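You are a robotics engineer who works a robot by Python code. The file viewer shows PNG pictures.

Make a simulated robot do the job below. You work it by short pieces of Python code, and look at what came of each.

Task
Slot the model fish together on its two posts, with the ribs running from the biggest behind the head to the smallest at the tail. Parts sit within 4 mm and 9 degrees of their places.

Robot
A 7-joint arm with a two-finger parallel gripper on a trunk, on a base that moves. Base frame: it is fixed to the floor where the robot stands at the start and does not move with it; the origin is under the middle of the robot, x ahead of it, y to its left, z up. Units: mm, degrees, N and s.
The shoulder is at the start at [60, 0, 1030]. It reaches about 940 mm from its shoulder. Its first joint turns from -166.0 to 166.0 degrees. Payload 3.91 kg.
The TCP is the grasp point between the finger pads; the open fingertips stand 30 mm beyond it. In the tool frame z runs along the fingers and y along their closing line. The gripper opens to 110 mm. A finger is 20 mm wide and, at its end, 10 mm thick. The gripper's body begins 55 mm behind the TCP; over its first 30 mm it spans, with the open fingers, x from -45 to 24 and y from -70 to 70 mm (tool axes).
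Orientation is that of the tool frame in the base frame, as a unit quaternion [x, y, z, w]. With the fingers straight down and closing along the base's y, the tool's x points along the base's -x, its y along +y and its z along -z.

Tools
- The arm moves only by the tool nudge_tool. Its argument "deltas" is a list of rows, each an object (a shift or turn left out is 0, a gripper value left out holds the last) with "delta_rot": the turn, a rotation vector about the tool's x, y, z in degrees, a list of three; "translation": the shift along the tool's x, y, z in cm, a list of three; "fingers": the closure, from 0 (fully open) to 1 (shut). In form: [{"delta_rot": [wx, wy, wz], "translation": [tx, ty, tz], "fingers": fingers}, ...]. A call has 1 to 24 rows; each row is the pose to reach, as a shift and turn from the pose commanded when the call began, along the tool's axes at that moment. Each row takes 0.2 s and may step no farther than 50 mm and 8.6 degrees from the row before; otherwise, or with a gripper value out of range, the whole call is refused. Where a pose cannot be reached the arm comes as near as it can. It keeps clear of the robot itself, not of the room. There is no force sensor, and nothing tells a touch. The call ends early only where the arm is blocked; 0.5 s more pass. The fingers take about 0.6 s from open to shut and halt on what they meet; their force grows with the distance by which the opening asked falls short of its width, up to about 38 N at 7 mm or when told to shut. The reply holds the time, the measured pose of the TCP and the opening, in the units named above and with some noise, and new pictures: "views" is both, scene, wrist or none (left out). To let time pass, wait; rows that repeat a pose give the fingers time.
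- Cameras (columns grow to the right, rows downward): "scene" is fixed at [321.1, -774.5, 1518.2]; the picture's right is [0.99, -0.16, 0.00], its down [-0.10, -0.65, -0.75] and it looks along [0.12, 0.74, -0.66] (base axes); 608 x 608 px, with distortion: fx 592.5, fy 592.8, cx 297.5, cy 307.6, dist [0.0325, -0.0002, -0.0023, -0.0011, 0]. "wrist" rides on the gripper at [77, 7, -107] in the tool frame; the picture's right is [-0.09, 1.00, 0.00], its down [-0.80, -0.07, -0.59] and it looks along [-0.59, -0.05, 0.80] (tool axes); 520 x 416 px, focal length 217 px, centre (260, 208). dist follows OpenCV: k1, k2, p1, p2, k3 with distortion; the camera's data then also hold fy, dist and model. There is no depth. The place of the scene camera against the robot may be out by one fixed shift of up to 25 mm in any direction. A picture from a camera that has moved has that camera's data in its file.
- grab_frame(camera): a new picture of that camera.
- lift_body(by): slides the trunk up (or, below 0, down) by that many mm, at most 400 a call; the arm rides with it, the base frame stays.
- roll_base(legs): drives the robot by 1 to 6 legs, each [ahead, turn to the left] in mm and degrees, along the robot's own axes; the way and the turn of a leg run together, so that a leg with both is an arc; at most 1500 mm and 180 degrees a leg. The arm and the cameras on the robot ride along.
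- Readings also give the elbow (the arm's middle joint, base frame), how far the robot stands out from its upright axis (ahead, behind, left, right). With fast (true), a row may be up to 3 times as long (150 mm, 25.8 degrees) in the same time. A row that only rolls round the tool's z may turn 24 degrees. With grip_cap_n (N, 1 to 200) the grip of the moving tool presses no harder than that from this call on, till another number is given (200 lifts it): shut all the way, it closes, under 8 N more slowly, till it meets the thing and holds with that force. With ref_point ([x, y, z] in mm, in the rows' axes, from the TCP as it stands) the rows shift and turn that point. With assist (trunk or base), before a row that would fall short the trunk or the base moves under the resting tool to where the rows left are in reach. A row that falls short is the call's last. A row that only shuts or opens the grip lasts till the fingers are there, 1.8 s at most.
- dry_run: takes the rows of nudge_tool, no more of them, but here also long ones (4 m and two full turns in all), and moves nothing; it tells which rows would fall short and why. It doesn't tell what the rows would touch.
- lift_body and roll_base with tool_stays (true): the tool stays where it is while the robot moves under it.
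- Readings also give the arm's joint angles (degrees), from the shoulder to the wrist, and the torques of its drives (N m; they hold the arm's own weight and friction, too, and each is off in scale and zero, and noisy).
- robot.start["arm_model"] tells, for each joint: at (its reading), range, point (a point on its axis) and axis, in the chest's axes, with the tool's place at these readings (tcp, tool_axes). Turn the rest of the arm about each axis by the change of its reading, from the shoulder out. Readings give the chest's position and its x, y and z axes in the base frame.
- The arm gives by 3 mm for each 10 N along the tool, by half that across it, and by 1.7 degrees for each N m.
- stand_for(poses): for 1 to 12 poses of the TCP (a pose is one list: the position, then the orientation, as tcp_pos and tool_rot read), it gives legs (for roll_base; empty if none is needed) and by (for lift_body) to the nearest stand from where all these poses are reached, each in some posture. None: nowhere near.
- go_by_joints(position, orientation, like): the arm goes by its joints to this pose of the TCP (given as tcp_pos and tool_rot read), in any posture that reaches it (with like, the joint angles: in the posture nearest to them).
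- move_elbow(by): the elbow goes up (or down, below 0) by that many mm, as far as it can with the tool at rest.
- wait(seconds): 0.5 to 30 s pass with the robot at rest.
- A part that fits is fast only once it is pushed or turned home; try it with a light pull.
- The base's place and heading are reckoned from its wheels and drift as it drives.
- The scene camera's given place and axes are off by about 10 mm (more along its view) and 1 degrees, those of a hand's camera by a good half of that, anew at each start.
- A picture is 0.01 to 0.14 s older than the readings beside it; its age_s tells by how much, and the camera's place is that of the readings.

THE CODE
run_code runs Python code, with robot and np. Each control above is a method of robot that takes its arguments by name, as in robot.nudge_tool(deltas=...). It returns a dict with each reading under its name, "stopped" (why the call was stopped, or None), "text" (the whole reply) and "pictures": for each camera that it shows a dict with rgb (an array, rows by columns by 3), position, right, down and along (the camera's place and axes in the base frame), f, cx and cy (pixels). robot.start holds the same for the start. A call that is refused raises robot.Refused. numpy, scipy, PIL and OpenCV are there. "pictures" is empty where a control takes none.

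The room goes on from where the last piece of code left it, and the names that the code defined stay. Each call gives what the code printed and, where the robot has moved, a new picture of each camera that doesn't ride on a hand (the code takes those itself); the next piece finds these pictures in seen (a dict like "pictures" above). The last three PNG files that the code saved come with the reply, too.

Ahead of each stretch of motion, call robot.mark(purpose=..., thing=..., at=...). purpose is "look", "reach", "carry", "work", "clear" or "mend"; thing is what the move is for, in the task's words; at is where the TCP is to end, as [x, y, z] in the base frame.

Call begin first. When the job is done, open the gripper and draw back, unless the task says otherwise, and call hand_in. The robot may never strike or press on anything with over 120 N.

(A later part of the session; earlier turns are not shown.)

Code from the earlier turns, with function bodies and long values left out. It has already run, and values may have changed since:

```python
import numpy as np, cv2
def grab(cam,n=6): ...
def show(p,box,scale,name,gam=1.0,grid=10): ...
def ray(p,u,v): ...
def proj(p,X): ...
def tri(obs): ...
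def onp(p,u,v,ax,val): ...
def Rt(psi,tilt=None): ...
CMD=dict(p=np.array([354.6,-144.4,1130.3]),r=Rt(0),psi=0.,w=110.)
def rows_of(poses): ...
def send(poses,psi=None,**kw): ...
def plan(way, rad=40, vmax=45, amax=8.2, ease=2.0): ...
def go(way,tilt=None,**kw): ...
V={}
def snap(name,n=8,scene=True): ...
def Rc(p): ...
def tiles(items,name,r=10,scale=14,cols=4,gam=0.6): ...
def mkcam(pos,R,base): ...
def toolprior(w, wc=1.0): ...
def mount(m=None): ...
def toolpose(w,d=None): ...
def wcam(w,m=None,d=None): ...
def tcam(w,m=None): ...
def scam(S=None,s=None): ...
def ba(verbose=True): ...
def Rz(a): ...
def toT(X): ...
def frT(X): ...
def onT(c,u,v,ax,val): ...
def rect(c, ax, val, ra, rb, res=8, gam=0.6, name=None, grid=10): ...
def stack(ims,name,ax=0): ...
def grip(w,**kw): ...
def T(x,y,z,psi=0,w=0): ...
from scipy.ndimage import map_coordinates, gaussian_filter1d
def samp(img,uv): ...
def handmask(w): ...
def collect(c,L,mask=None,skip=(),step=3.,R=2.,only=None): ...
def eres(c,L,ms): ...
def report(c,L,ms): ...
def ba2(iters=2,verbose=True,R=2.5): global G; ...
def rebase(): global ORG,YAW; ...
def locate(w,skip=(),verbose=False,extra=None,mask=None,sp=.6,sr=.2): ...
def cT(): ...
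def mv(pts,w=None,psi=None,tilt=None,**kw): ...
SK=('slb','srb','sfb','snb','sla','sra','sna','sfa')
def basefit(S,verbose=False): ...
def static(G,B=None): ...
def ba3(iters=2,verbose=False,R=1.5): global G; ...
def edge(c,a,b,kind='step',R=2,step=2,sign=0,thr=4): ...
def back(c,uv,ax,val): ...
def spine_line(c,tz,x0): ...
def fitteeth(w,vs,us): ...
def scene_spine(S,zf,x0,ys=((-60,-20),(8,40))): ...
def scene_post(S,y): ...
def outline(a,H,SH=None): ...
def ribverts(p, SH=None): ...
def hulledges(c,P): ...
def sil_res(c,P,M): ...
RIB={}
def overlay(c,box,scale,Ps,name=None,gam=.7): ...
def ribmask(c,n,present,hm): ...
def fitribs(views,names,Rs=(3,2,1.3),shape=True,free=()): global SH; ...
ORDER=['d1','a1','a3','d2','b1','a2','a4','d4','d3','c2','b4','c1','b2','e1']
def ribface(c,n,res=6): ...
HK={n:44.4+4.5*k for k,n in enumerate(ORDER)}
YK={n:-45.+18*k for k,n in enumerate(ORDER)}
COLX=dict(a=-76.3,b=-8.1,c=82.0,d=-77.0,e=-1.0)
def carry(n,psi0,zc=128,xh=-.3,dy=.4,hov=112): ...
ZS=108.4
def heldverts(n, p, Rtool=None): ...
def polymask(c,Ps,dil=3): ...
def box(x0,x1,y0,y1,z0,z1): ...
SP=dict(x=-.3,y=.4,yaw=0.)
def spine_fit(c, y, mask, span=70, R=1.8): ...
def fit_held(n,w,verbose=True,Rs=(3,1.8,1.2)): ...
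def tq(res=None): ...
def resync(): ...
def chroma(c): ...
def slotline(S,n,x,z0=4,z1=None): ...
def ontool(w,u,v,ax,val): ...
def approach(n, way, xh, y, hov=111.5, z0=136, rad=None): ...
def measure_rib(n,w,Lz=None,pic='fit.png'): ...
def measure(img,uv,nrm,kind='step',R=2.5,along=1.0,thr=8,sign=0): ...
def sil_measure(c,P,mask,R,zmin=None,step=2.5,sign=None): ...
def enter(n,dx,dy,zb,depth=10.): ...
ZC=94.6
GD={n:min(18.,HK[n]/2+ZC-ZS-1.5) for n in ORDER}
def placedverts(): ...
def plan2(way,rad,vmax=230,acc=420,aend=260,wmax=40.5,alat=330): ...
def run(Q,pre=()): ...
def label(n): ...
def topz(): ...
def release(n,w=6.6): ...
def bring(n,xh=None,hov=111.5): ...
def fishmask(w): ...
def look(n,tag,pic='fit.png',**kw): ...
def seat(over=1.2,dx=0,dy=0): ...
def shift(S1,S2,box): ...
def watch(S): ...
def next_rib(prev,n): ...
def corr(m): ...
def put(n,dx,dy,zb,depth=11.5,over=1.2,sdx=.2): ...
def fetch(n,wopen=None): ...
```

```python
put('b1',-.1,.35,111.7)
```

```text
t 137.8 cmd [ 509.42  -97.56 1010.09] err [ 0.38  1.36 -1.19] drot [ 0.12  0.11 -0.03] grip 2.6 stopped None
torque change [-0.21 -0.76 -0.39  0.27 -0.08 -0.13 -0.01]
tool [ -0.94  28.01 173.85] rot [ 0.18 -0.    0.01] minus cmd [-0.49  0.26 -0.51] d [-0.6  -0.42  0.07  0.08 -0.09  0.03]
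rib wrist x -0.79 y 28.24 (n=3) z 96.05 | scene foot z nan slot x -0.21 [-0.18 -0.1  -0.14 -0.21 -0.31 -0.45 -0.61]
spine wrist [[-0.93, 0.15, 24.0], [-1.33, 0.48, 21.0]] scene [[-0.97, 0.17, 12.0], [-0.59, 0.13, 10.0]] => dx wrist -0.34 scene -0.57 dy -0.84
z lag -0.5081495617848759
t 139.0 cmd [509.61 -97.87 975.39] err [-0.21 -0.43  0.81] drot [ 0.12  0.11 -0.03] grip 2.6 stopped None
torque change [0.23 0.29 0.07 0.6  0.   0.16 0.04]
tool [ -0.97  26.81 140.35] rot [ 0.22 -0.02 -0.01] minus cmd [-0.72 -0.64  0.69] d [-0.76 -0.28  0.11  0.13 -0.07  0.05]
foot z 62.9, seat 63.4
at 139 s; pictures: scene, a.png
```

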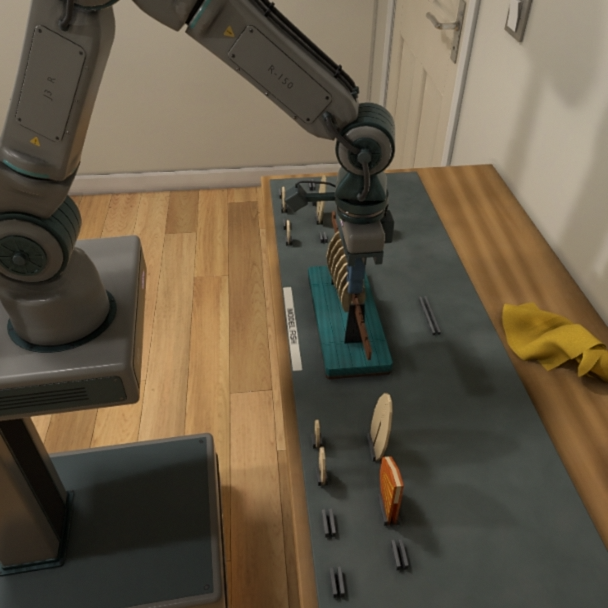

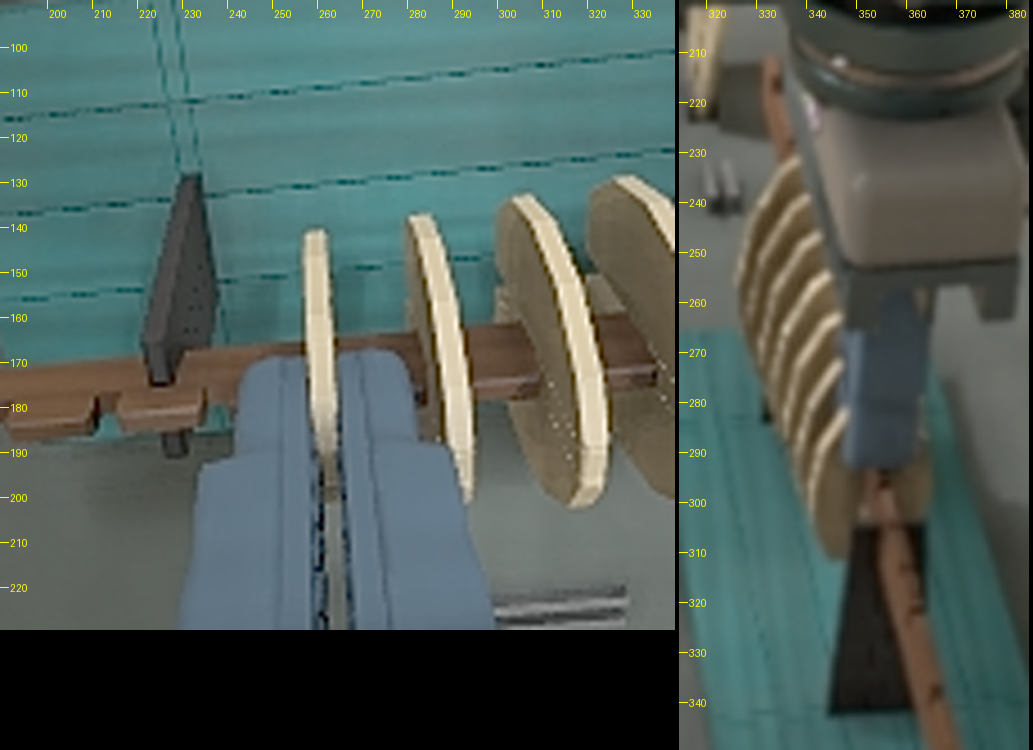

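```python
m=next_rib('b1','d2')
```

```text
t 139.8 cmd [509.61 -97.87 975.39] err [-0.31 -0.33  0.71] drot [ 0.12  0.11 -0.03] grip 7.4 stopped None
t 144.0 cmd [ 417.93 -338.21  911.28] err [ 0.87 -0.39 -0.88] drot [ 0.08  0.08 -0.04] grip 17.5 stopped None
18 rows
outline check 21 1.03
t 144.6 cmd [ 417.93 -338.21  911.28] err [ 0.57 -1.29  1.62] drot [ 0.    0.16 -0.04] grip 2.8 stopped None
t 148.3 cmd [ 508.4  -115.88 1022.78] err [0.7  1.68 1.02] drot [-0.11  0.   -0.15] grip 2.8 stopped None
17 rows
tool [ -0.29  10.12 187.44] rot [-0.14 -0.01 -0.1 ] minus cmd [0.06 0.72 0.39] d [-0.17  0.05  0.13 -0.06 -0.01  0.01]
rib wrist x -0.62 y 9.92 (n=3) z 111.89 | scene foot z 112.37 slot x -0.61 [-0.53 -0.54 -0.61 -0.72 -0.92]
spine wrist [[-0.89, 0.12, 26.0], [-1.24, 0.33, 26.0]] scene [[-1.17, 0.27, 10.0], [-1.22, 0.39, 8.0]] => dx wrist -0.45 scene -0.59 dy -0.52
at 148 s; pictures: scene, pre.png, fit.png
```

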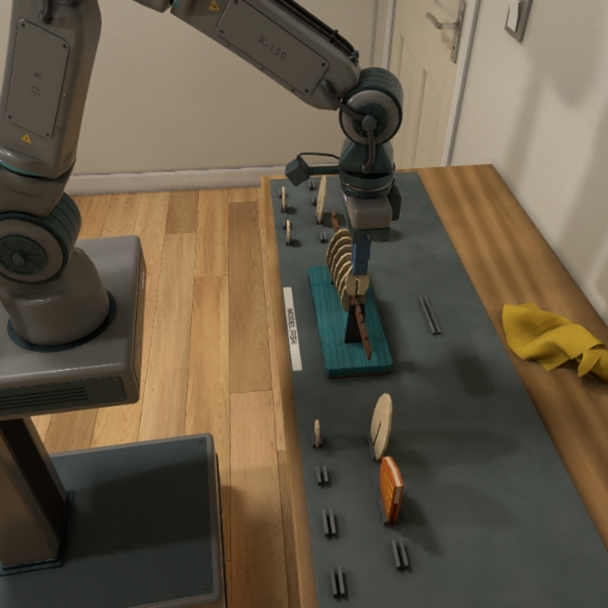

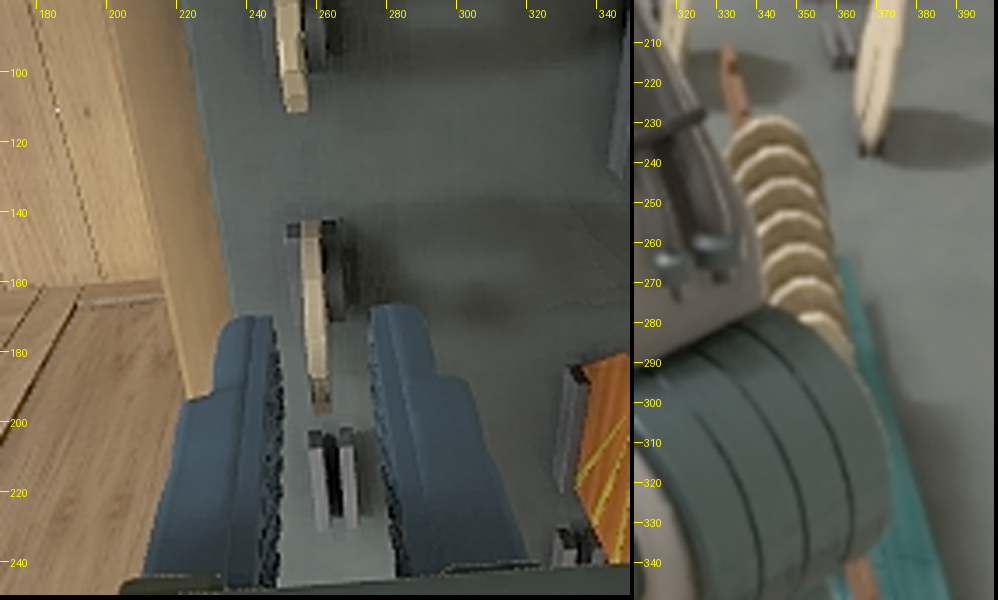

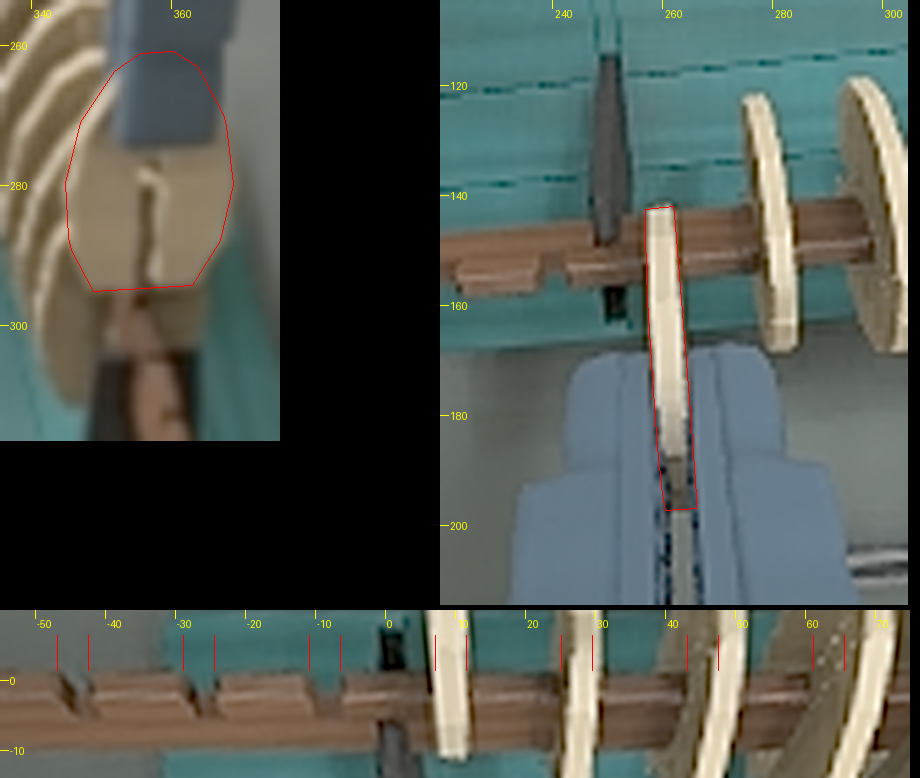

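```python
put('d2',-.1,-.1,112.0)
```

```text
t 149.6 cmd [ 508.29 -115.98 1008.07] err [ 1.61 -0.82  0.33] drot [-0.11  0.   -0.15] grip 2.8 stopped None
torque change [ 0.15 -0.27 -0.1   0.25 -0.05  0.   -0.06]
tool [ -0.48   9.11 173.2 ] rot [-0.1  -0.09 -0.12] minus cmd [-0.03 -0.19  0.86] d [-0.51  0.07  0.72 -0.03 -0.08  0.  ]
rib wrist x -0.72 y 8.97 (n=3) z 97.65 | scene foot z 96.36 slot x -0.29 [-0.44 -0.42 -0.39 -0.33 -0.15 -0.03 -0.01]
spine wrist [[-0.89, 0.06, 26.0], [-1.06, 0.17, 28.0]] scene [[-1.08, 0.19, 10.0], [-1.09, 0.37, 8.0]] => dx wrist -0.25 scene -0.79 dy 0.43
z lag 0.8626361139716892
t 150.8 cmd [ 508.51 -115.73  975.62] err [-0.01  0.73  1.58] drot [-0.11  0.   -0.15] grip 2.8 stopped None
torque change [ 0.29  2.47  0.3   1.69  0.1  -0.01  0.  ]
tool [ -0.44   8.93 141.59] rot [-0.1  -0.16 -0.12] minus cmd [-0.19 -0.62  1.7 ] d [-0.16 -0.79  0.3  -0.04 -0.12 -0.01]
foot z 66.1, seat 65.6
at 151 s; pictures: scene, a.png
```

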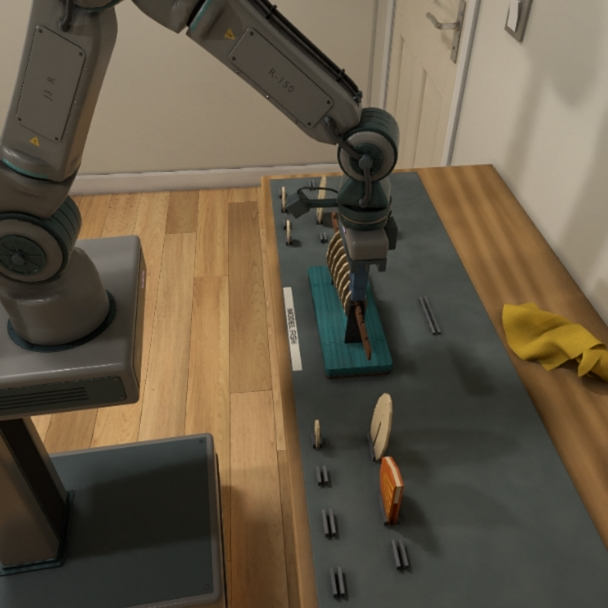

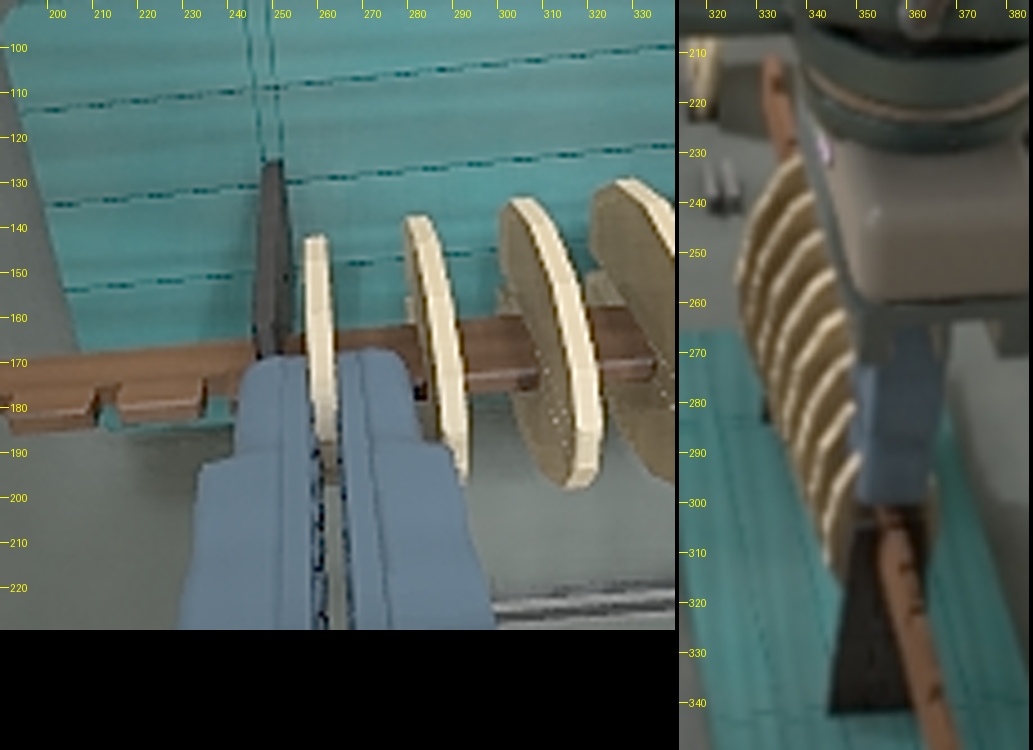

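```python
def tipcheck(S1,S2):
    o={}
    for nm,b in(('tail',(363,345,376,364)),('head',(327,207,339,222))):
        try: o[nm]=shift(S1,S2,b)
        except Exception: o[nm]=np.array([np.nan,np.nan])
    print('spine ends moved (px)',o); return o
def put_light(n,dx,dy,zb,over=-.2,depth=9.8,sdx=.1):
    t0=toT(toolpose(V[n+'_h'])[0]); ez=t0[2]-cT()[2]; end='tail' if YK[n]>72 else 'head'
    ok=enter(n,dx,dy,zb-ez,depth)
    w=snap(n+'_e',5); t,r=locate(w,SK,mask=fishmask(w),sp=1.5); m=measure_rib(n,w,pic=None)
    o=tipcheck(V[n+'_h']['S'],w['S']); lag=t[2]-cT()[2]; print('z lag',lag,'foot',zb+t[2]-t0[2])
    if not ok or lag>1.4 or not abs(o[end][1])<.8: print('NOT FREE'); measure_rib(n,w); return False
    seat(over,dx=sdx,dy=np.clip(m['dy'],-.5,.5)*.5)
    w=snap(n+'_s',5); t,r=locate(w,SK,sp=1.5,sr=.25,mask=fishmask(w)); print('foot z %.1f, seat %.1f'%(zb+t[2]-t0[2],ZC-HK[n]/2)); tipcheck(V[n+'_h']['S'],w['S'])
    stack([show(w,(170,90,350,230),4.,None,0.6,grid=10),show(w['S'],(315,180,385,370),4,None,.7,grid=10)],'a.png',1)
    return True
SP['x']=-1.2
m=next_rib('d2','c1')
```

```text
t 151.4 cmd [ 508.51 -115.73  975.62] err [-0.11  1.03  0.18] drot [ 0.    0.   -0.15] grip 7.4 stopped None
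t 155.4 cmd [609.3  191.3  942.13] err [0.1  0.7  0.47] drot [ 0.16 -0.17 -0.29] grip 31.5 stopped None
18 rows
outline check 48 0.71
t 156.0 cmd [609.3  191.3  942.13] err [0.2  0.9  0.47] drot [ 0.16 -0.17 -0.29] grip 2.7 stopped None
t 160.1 cmd [ 516.74   27.87 1053.13] err [ 1.46  0.63 -0.23] drot [-0.   -0.11  0.2 ] grip 2.6 stopped None
18 rows
tool [ -0.68 153.93 216.71] rot [-0.1  -0.15  0.15] minus cmd [ 0.17  0.53 -0.69] d [-0.5  -0.14 -0.52 -0.11 -0.05  0.07]
code66:20: RuntimeWarning: Mean of empty slice
  sw=np.nanmean([a[0] for a in fw]); ss=np.nanmean([a[0] for a in fs])
rib wrist x -1.22 y 153.74 (n=3) z 110.81 | scene foot z 113.04 slot x -0.57 [-0.58 -0.59 -0.63 -0.64 -0.66 -0.73 -0.76 -0.75 -0.7  -0.62 -0.52]
spine wrist [[-0.99, 0.18, 24.0], [-1.82, -0.55, 22.0]] scene [[nan, 0.0, 0.0], [nan, 0.0, 0.0]] => dx wrist -0.18 scene nan dy -0.34
at 160 s; pictures: scene, pre.png, fit.png
```

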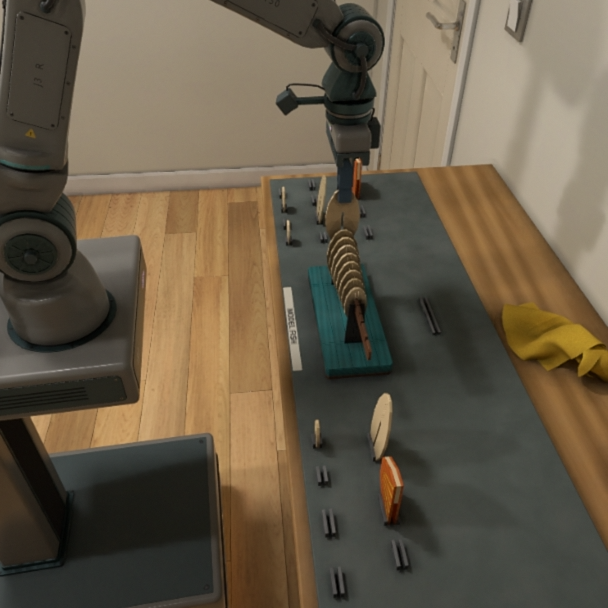

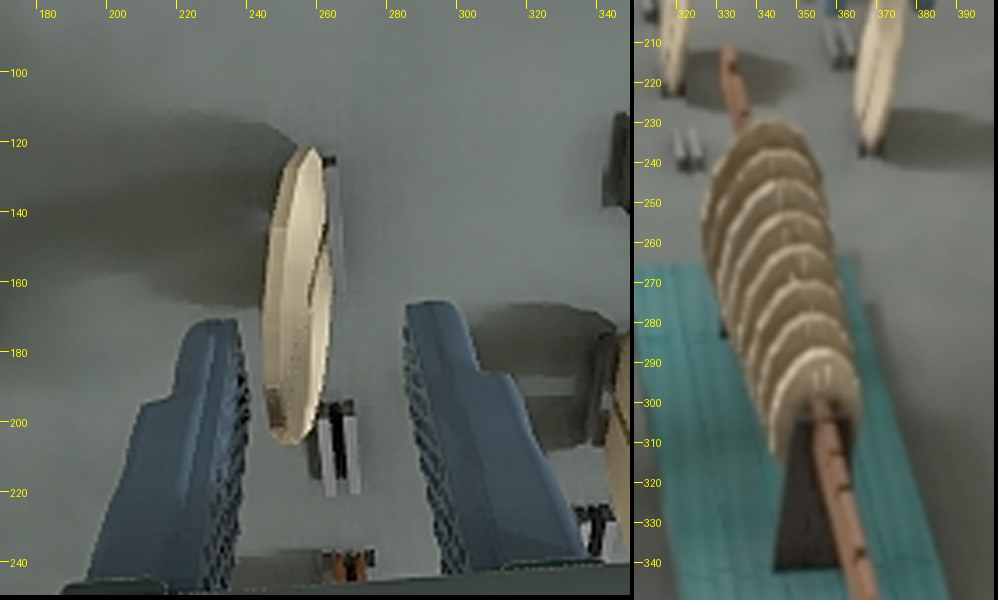

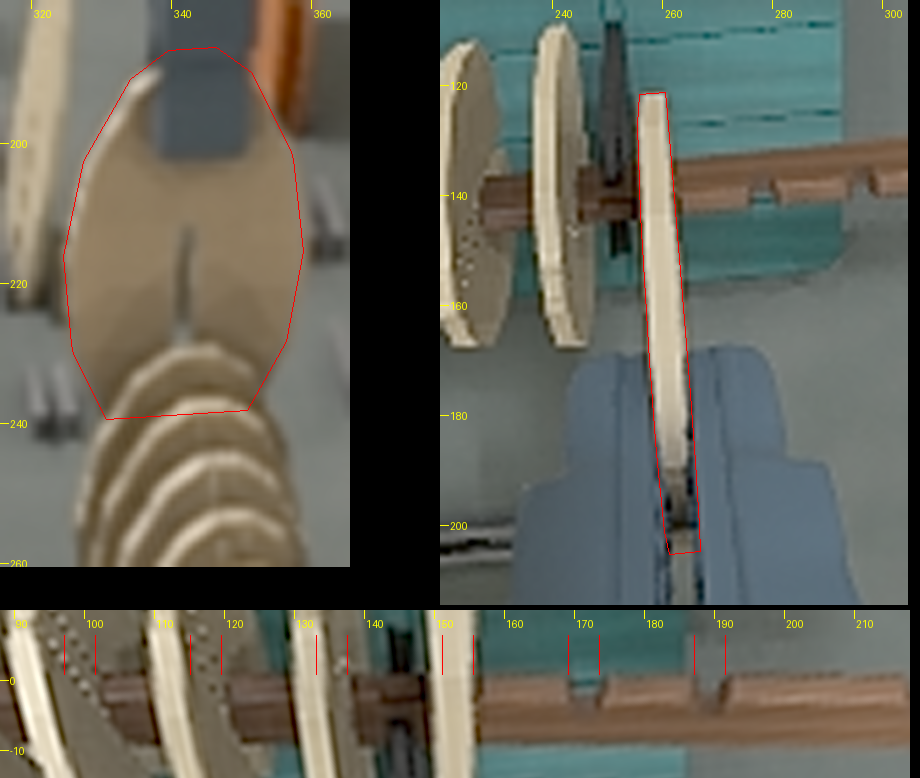

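```python
SP['y']=.7
put_light('c1',.25,.15,110.8,over=.5,depth=10.5)
```

```text
t 161.3 cmd [ 517.     28.01 1039.54] err [0.3  0.89 1.06] drot [-0.   -0.11  0.2 ] grip 2.6 stopped None
torque change [ 0.2   0.18 -0.23 -0.42  0.03  0.17 -0.02]
tool [ -1.69 154.13 204.62] rot [-0.05 -0.32  0.18] minus cmd [-1.09  0.58  0.82] d [-0.75 -0.11  0.13 -0.08 -0.24  0.08]
rib wrist x -1.90 y 154.05 (n=3) z 98.73 | scene foot z 98.93 slot x -1.13 [-1.56 -1.59 -1.51 -1.35 -1.2  -1.17 -1.06]
spine wrist [[-1.23, 0.28, 25.0], [-1.9, -0.22, 21.0]] scene [[nan, 0.0, 0.0], [nan, 0.0, 0.0]] => dx wrist 0.34 scene nan dy -0.35
spine ends moved (px) {'tail': array([ 0.09, -0.05], dtype=float32), 'head': array([nan, nan])}
z lag 0.8178527379463958 foot 98.71785273794632
t 162.9 cmd [517.09  27.83 988.79] err [-0.29  0.97  1.81] drot [-0.   -0.11  0.2 ] grip 2.6 stopped None
torque change [-0.43 -0.23 -0.03  1.85 -0.07 -0.32  0.04]
tool [ -0.95 153.84 153.9 ] rot [-0.15 -0.28  0.19] minus cmd [-0.45  0.46  0.85] d [-0.36  0.09 -0.12 -0.16 -0.17  0.07]
foot z 48.0, seat 47.6
spine ends moved (px) {'tail': array([0.05, 0.03], dtype=float32), 'head': array([ 5.52, -5.89], dtype=float32)}
at 163 s; pictures: scene, a.png
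```

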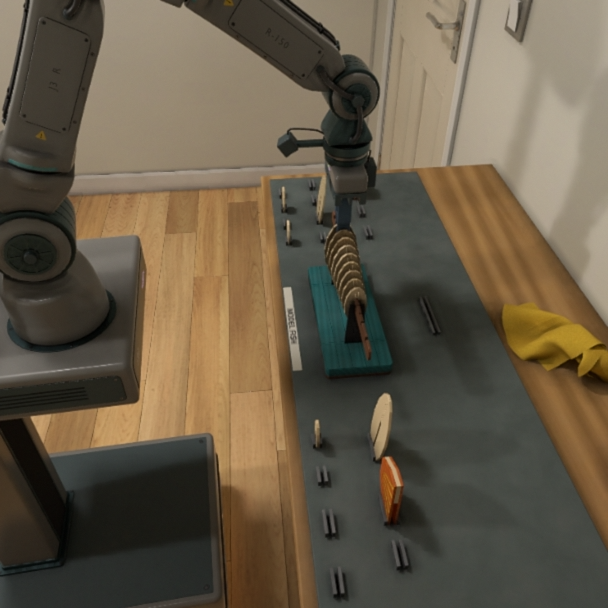

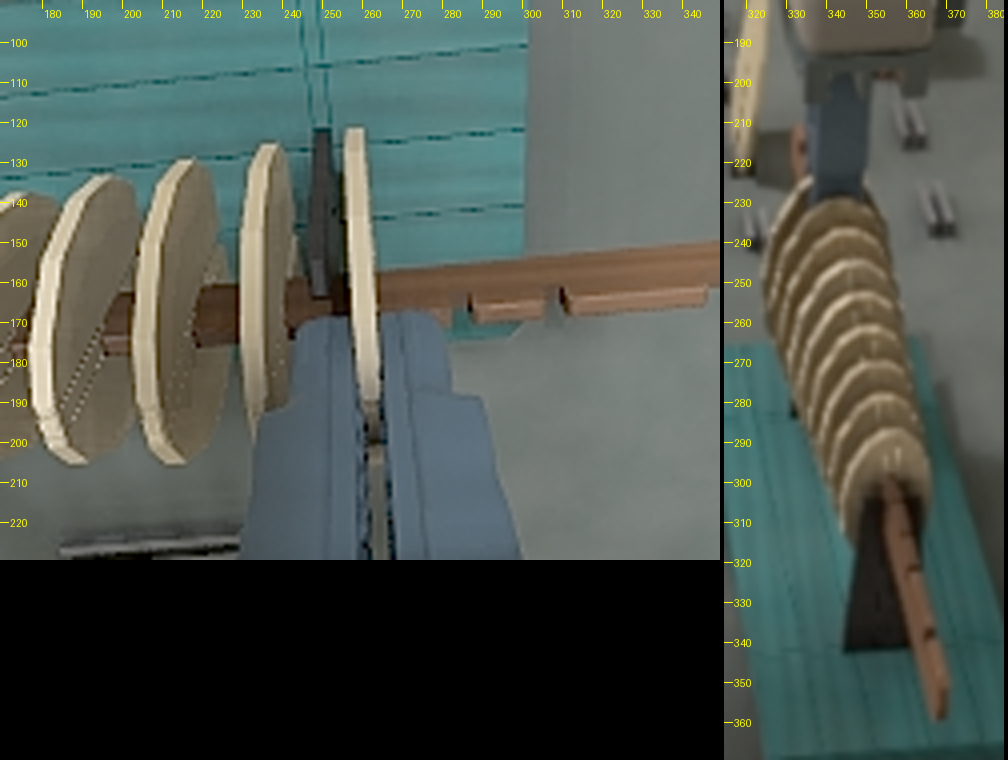

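```python
SP['x']=-1.3
m=next_rib('c1','b2')
```

```text
t 163.8 cmd [517.09  27.83 988.79] err [ 0.41  0.97 -0.99] drot [-0.   -0.11  0.2 ] grip 7.6 stopped None
t 167.8 cmd [523.18 258.78 946.63] err [-0.28  1.02 -0.83] drot [-0.16  0.   -0.13] grip 31.7 stopped None
17 rows
outline check 51 0.29
t 168.3 cmd [523.18 258.78 946.63] err [-0.18  1.22 -0.93] drot [-0.16  0.   -0.13] grip 2.6 stopped None
t 172.2 cmd [ 517.76   46.15 1057.63] err [ 1.14  1.45 -0.63] drot [-0.23 -0.11  0.2 ] grip 2.6 stopped None
18 rows
tool [ -0.36 172.79 221.84] rot [-0.39 -0.16  0.1 ] minus cmd [ 0.59  1.09 -0.06] d [-0.07  0.1   0.03 -0.2  -0.1   0.06]
rib wrist x -1.13 y 172.06 (n=3) z 111.44 | scene foot z 111.84 slot x -0.39 [-0.39 -0.35 -0.37 -0.42 -0.51 -0.7  -0.8  -0.79 -0.72 -0.56 -0.49 -0.49]
spine wrist [[-0.77, 0.28, 18.0], [-1.6, -0.18, 20.0]] scene [[nan, 0.0, 0.0], [nan, 0.0, 0.0]] => dx wrist -0.06 scene nan dy -0.36
at 172 s; pictures: scene, pre.png, fit.png
```

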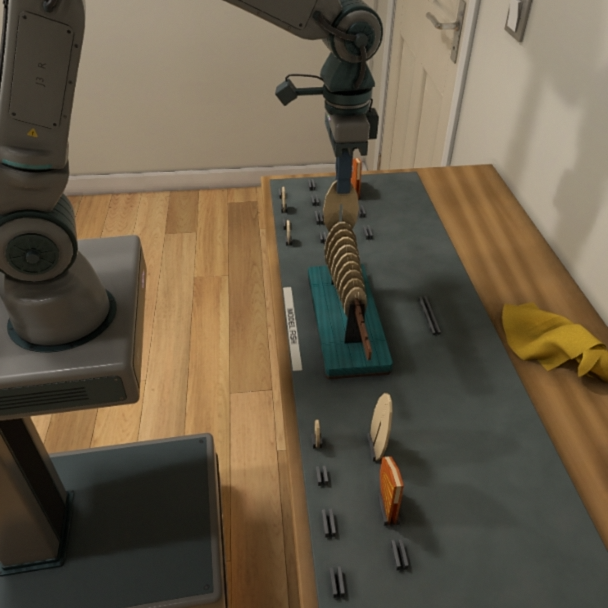

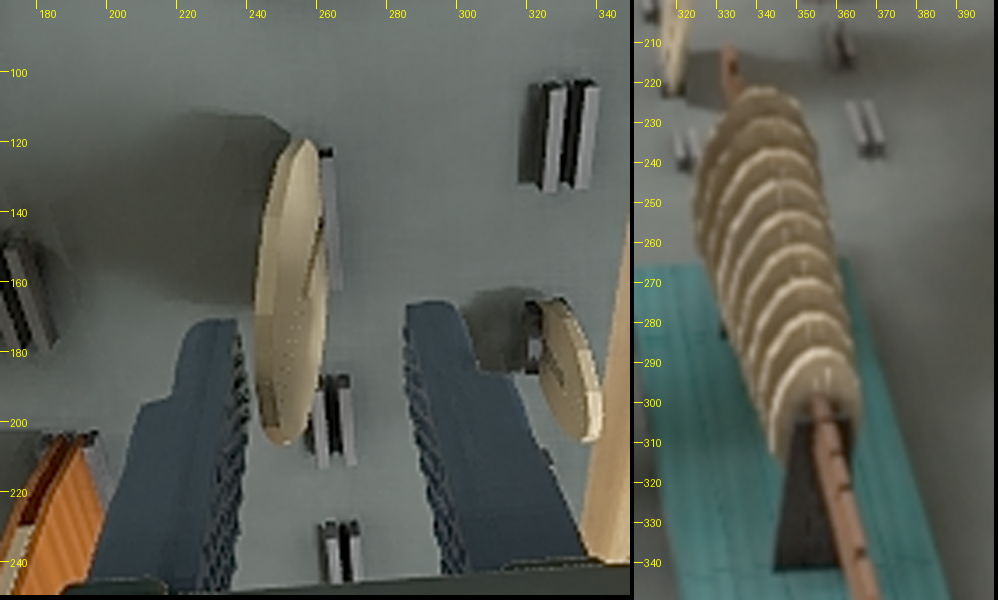

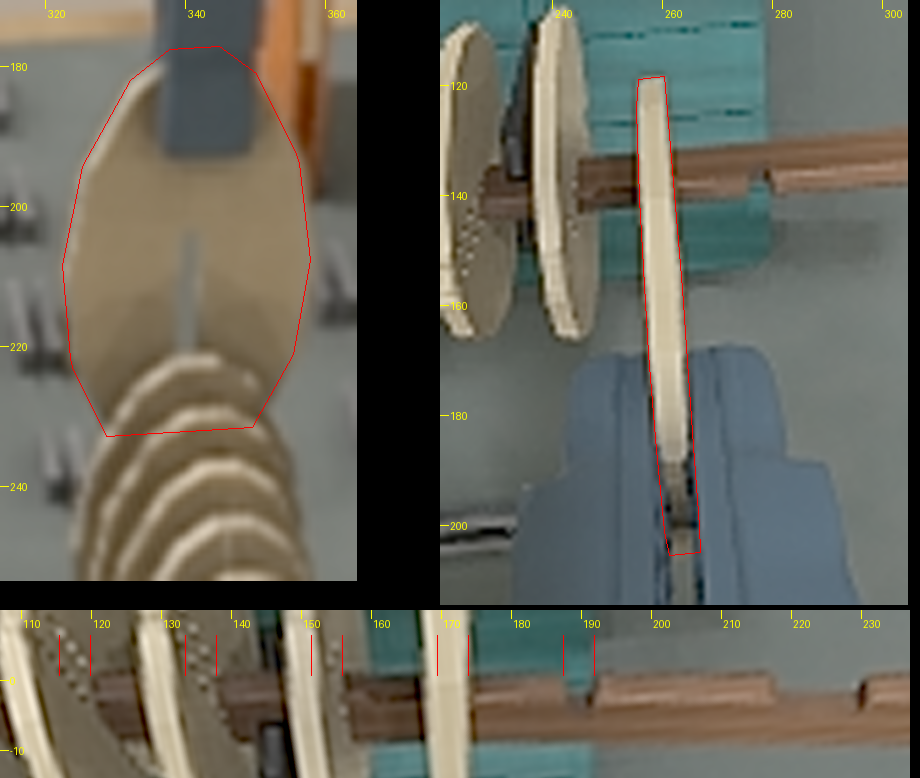

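```python
SP['y']=.8
put_light('b2',.75,.1,111.5,over=0.,depth=10.2)
```

```text
t 173.3 cmd [ 518.52   46.2  1044.27] err [ 1.48 -0.1   0.53] drot [-0.46  0.01 -0.03] grip 2.6 stopped None
torque change [-0.37 -0.23  0.3   0.25  0.01 -0.04  0.01]
tool [ -0.06 171.91 208.22] rot [-0.46 -0.11  0.09] minus cmd [ 0.14  0.11 -0.32] d [-0.55  0.24 -0.58 -0.22 -0.1   0.11]
rib wrist x -0.89 y 171.03 (n=3) z 97.82 | scene foot z 96.50 slot x -0.33 [-0.58 -0.55 -0.47 -0.38 -0.26 -0.21]
spine wrist [[-0.84, 0.22, 21.0], [-1.85, -0.8, 18.0]] scene [[nan, 0.0, 0.0], [nan, 0.0, 0.0]] => dx wrist -0.45 scene nan dy 0.77
spine ends moved (px) {'tail': array([-0.06,  0.04], dtype=float32), 'head': array([nan, nan])}
z lag -0.31974979380584045 foot 97.8802502061942
t 174.9 cmd [518.63  46.44 991.47] err [-0.03  1.26  0.43] drot [-0.35 -0.1   0.08] grip 2.6 stopped None
torque change [-0.49 -0.13 -0.21  1.1  -0.05  0.15  0.05]
tool [ -0.54 173.1  155.65] rot [-0.38 -0.26  0.08] minus cmd [-0.44  1.05 -0.08] d [-0.56  0.61 -0.42 -0.17 -0.17  0.05]
foot z 45.3, seat 45.4
spine ends moved (px) {'tail': array([ 0.22, -2.07], dtype=float32), 'head': array([ 3.27, 10.91], dtype=float32)}
at 175 s; pictures: scene, a.png
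```

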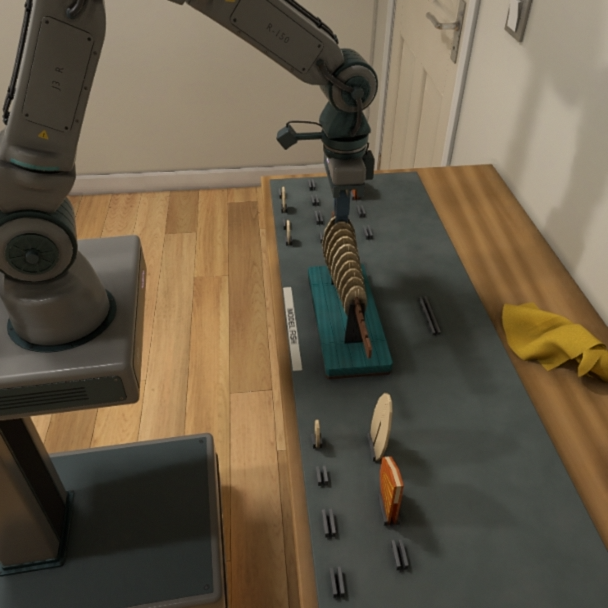

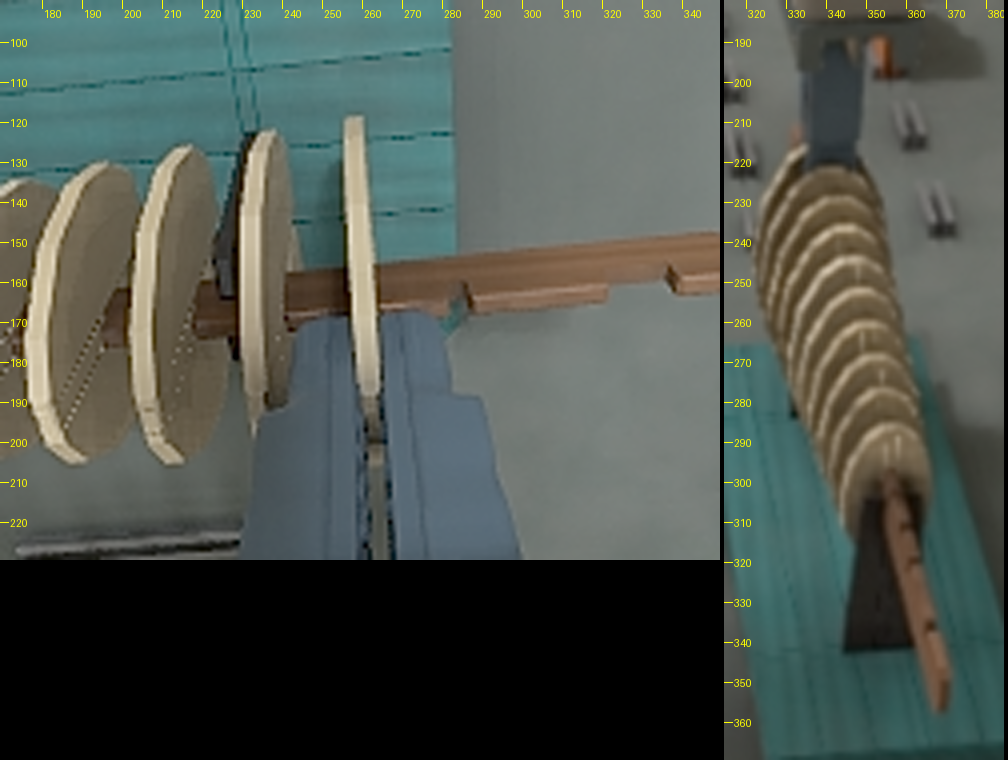

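```python
mv([cT()+[0,-.4,1.]])
S=grab('scene',5); o=tipcheck(V['b2_h']['S'],S)
stack([show(s,(335,270,385,370),8,None,.7,grid=10) for s in(V['b2_h']['S'],V['b2_s']['S'],S)],'a.png',1)
```

```text
t 175.4 cmd [518.61  46.04 992.47] err [-0.61  0.16  1.03] drot [-0.34  0.01  0.08] grip 2.6 stopped None
spine ends moved (px) {'tail': array([ 0.62, -0.91], dtype=float32), 'head': array([-1.2 ,  9.98], dtype=float32)}
at 175 s; pictures: scene, a.png
```

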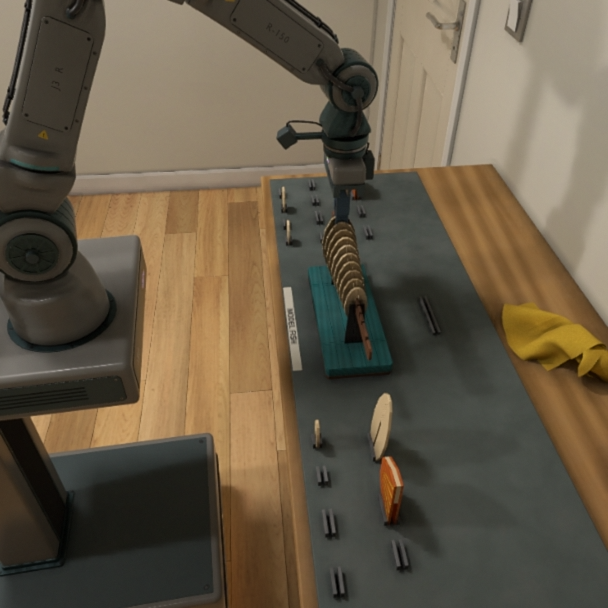

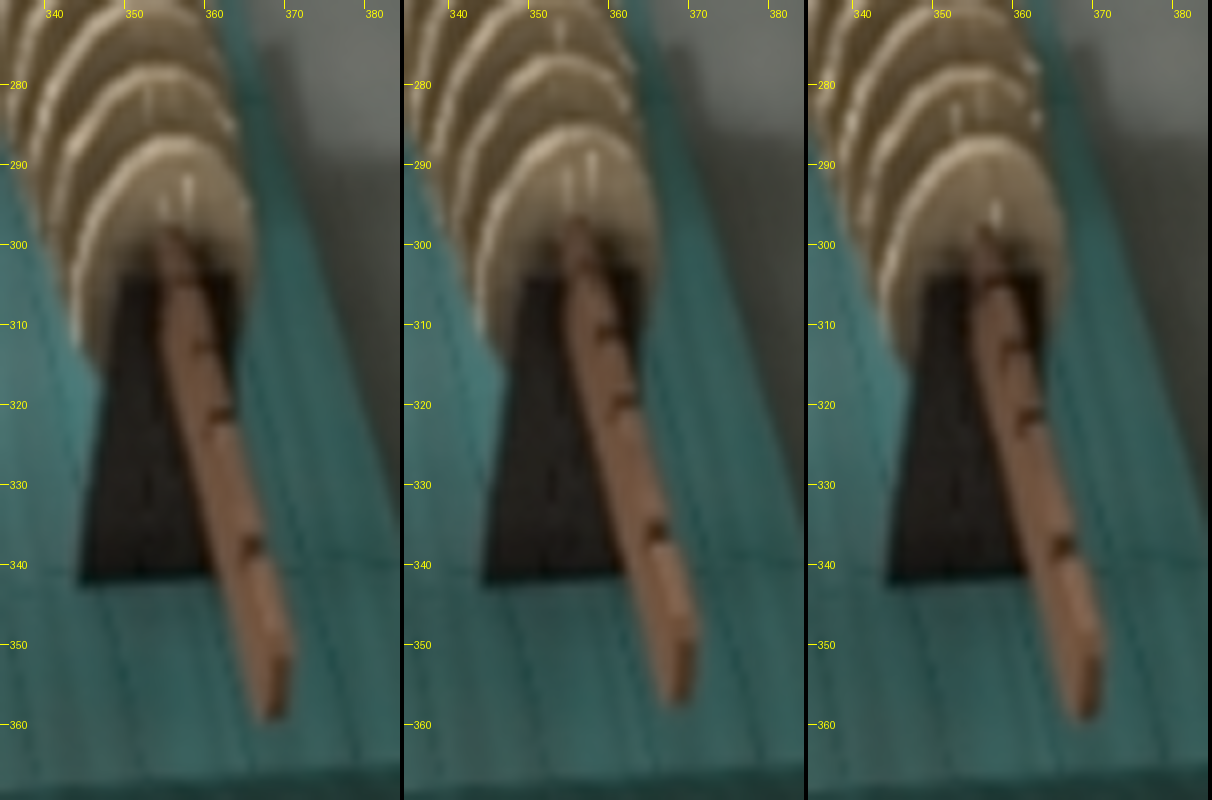

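```python
def blob(S,u=366,v=337,r=5):
    a=cv2.GaussianBlur(S['rgb'][...,0].astype(np.float32),(0,0),.8); sub=a[v-r-2:v+r,u-1:u+2].mean(1); i=np.argmin(sub[1:-1])+1
    return v-r-2+i+.5*(sub[i-1]-sub[i+1])/(sub[i-1]-2*sub[i]+sub[i+1])
print([round(float(blob(s)),2) for s in(V['b4_h']['S'],V['c1_h']['S'],V['b2_h']['S'],V['b2_e']['S'],V['b2_s']['S'],S)])
def ribtop(S):
    # row of the top of the ribs near the head end, which rises if the spine tips about the near post
    ch=chroma(scam(S))['rgb'][...,0]; col=ch[205:245,339:346].mean(1); g=gaussian_filter1d(col,1,order=1); i=np.argmax(g[1:-1])+1
    return 205+i+.5*(g[i-1]-g[i+1])/(g[i-1]-2*g[i]+g[i+1])
def tipcheck(S1,S2):
    o={'tail':np.array([0,blob(S2)-blob(S1)]),'head':np.array([0,ribtop(S2)-ribtop(S1)])}; print('spine ends moved (px)',o['tail'][1].round(2),o['head'][1].round(2)); return o
SP.update(x=-1.,y=.7); BIAS=[.4,-.1]
m=next_rib('b2','a3')
```

```text
[337.74, 337.75, 337.8, 337.86, 335.9, 337.81]
t 176.2 cmd [518.61  46.04 992.47] err [-0.41  0.16  0.93] drot [-0.11  0.    0.08] grip 7.8 stopped None
t 180.3 cmd [457.73 305.65 909.53] err [ 0.97  1.25 -0.73] drot [-0.16  0.17 -0.13] grip 17.3 stopped None
18 rows
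outline check 19 0.36
t 180.9 cmd [457.73 305.65 909.53] err [-0.13 -0.65 -1.03] drot [-0.16  0.17 -0.13] grip 2.7 stopped None
t 185.5 cmd [ 507.06 -133.64 1020.53] err [ 0.54 -1.16  0.27] drot [ 0.11 -0.   -0.03] grip 2.6 stopped None
21 rows
tool [ -0.56  -9.04 184.95] rot [ 0.09 -0.01 -0.12] minus cmd [ 0.04 -0.64  0.15] d [ 0.07 -0.43  0.21  0.01 -0.03 -0.07]
rib wrist x -0.08 y -8.98 (n=3) z 111.65 | scene foot z 112.37 slot x -0.19 [ 0.13 -0.02 -0.12 -0.26 -0.34 -0.45]
spine wrist [[-0.19, -0.08, 25.0], [-0.63, -0.04, 17.0]] scene [[-0.53, 0.12, 9.0], [-0.59, 0.39, 6.0]] => dx wrist -0.34 scene -0.37 dy 0.68
at 186 s; pictures: scene, pre.png, fit.png
```

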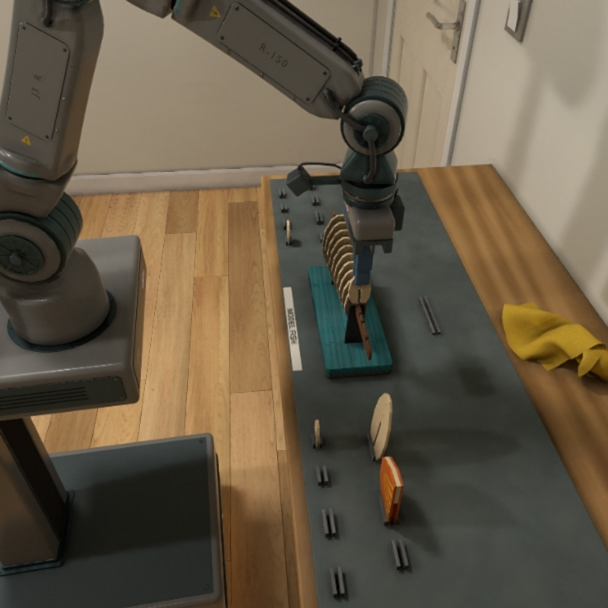

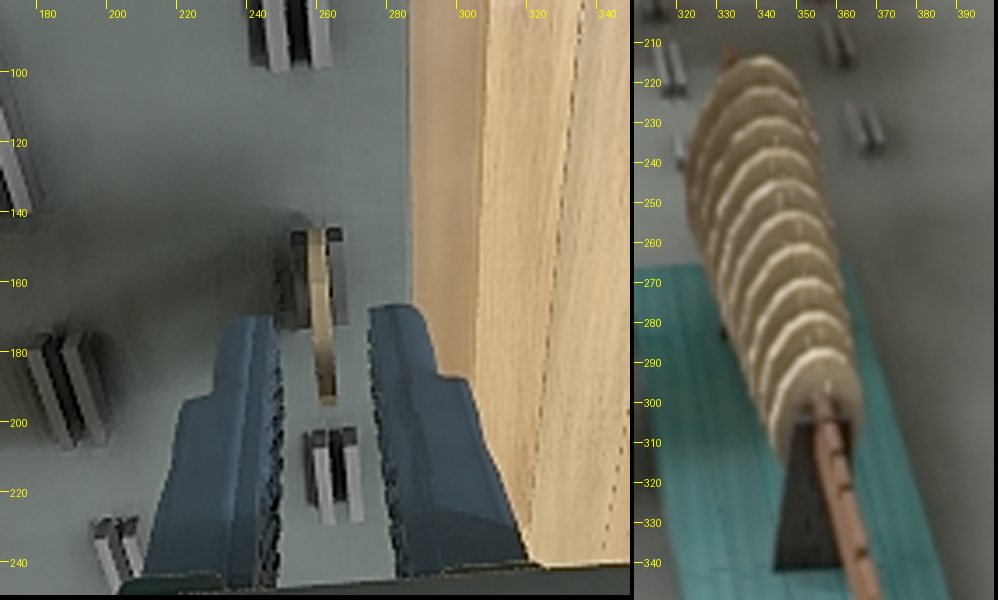

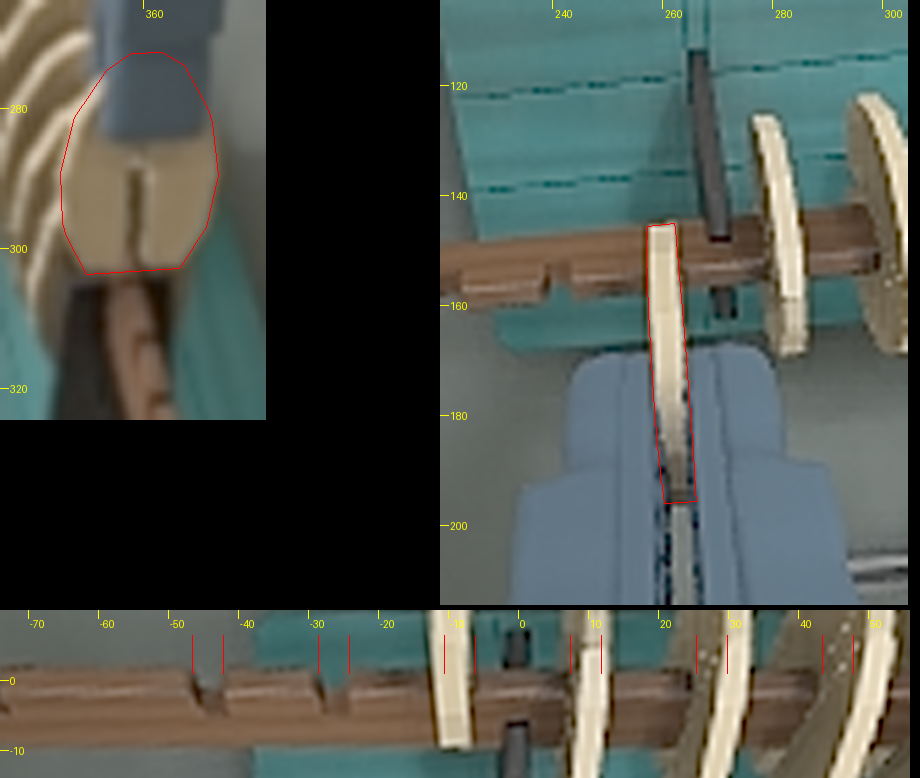

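```python
SP.update(x=-.5,y=.6)
put_light('a3',-.05,.35,111.9,over=.3,depth=10.5)
```

```text
t 186.7 cmd [ 507.03 -133.28 1006.69] err [ 0.27 -0.22 -0.99] drot [ 0.11 -0.   -0.03] grip 2.6 stopped None
torque change [-0.04 -0.66 -0.18 -0.01 -0.06  0.12  0.05]
tool [ -0.96  -8.75 170.87] rot [ 0.13 -0.04 -0.15] minus cmd [-0.31 -0.7  -0.08] d [-0.4  -0.52  0.67  0.04 -0.02 -0.08]
rib wrist x -0.43 y -8.66 (n=3) z 97.57 | scene foot z 98.57 slot x -0.45 [-0.48 -0.39 -0.31 -0.33 -0.46 -0.67 -0.86]
spine wrist [[-0.64, -0.15, 26.0], [-0.71, 0.14, 25.0]] scene [[-0.84, 0.18, 9.0], [-0.58, 0.1, 6.0]] => dx wrist -0.25 scene -0.26 dy 0.26
spine ends moved (px) -0.12 15.26
z lag -0.07838040614717556 foot 97.8216195938528
NOT FREE
rib wrist x -0.43 y -8.66 (n=3) z 97.57 | scene foot z 98.57 slot x -0.45 [-0.48 -0.39 -0.31 -0.33 -0.46 -0.67 -0.86]
spine wrist [[-0.64, -0.15, 26.0], [-0.71, 0.14, 25.0]] scene [[-0.84, 0.18, 9.0], [-0.58, 0.1, 6.0]] => dx wrist -0.25 scene -0.26 dy 0.26
at 187 s; pictures: scene, fit.png
```

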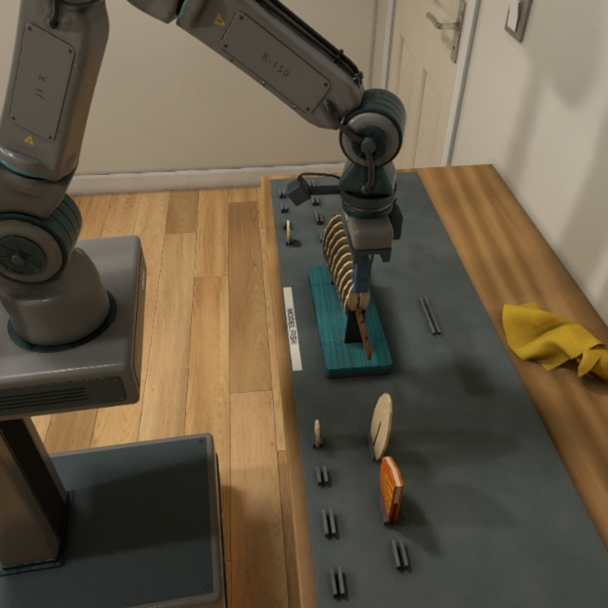

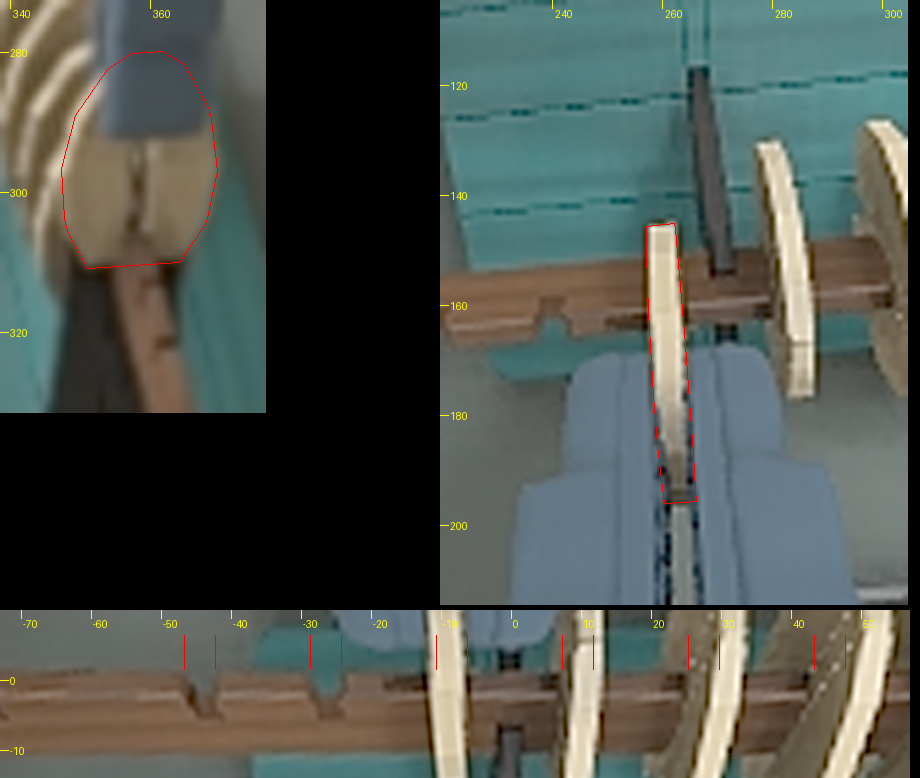

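```python
def tipcheck(S1,S2):
    d=blob(S2)-blob(S1); print('tail end moved (px)',round(float(d),2)); return {'tail':np.array([0,d]),'head':np.array([0,d])}
n='a3'; seat(.3,dx=.1,dy=.1)
w=snap(n+'_s',5); t,r=locate(w,SK,sp=1.5,sr=.25,mask=fishmask(w)); print('foot z %.1f, seat %.1f'%(111.9+t[2]-184.95,ZC-HK[n]/2)); tipcheck(V[n+'_h']['S'],w['S'])
stack([show(w,(170,90,350,230),4.,None,0.6,grid=10),show(w['S'],(315,180,385,370),4,None,.7,grid=10)],'a.png',1)
```

```text
t 187.6 cmd [ 507.13 -133.19  976.39] err [-0.13 -1.11  0.41] drot [ 0.12  0.11 -0.03] grip 2.6 stopped None
torque change [ 0.19  0.84  0.31  0.33  0.11 -0.15 -0.02]
tool [ -0.75  -8.94 140.51] rot [ 0.12 -0.06 -0.15] minus cmd [-0.2  -0.99 -0.14] d [-0.25 -0.3  -0.29  0.04 -0.11 -0.07]
foot z 67.5, seat 67.9
tail end moved (px) -0.01
at 188 s; pictures: scene, a.png
```

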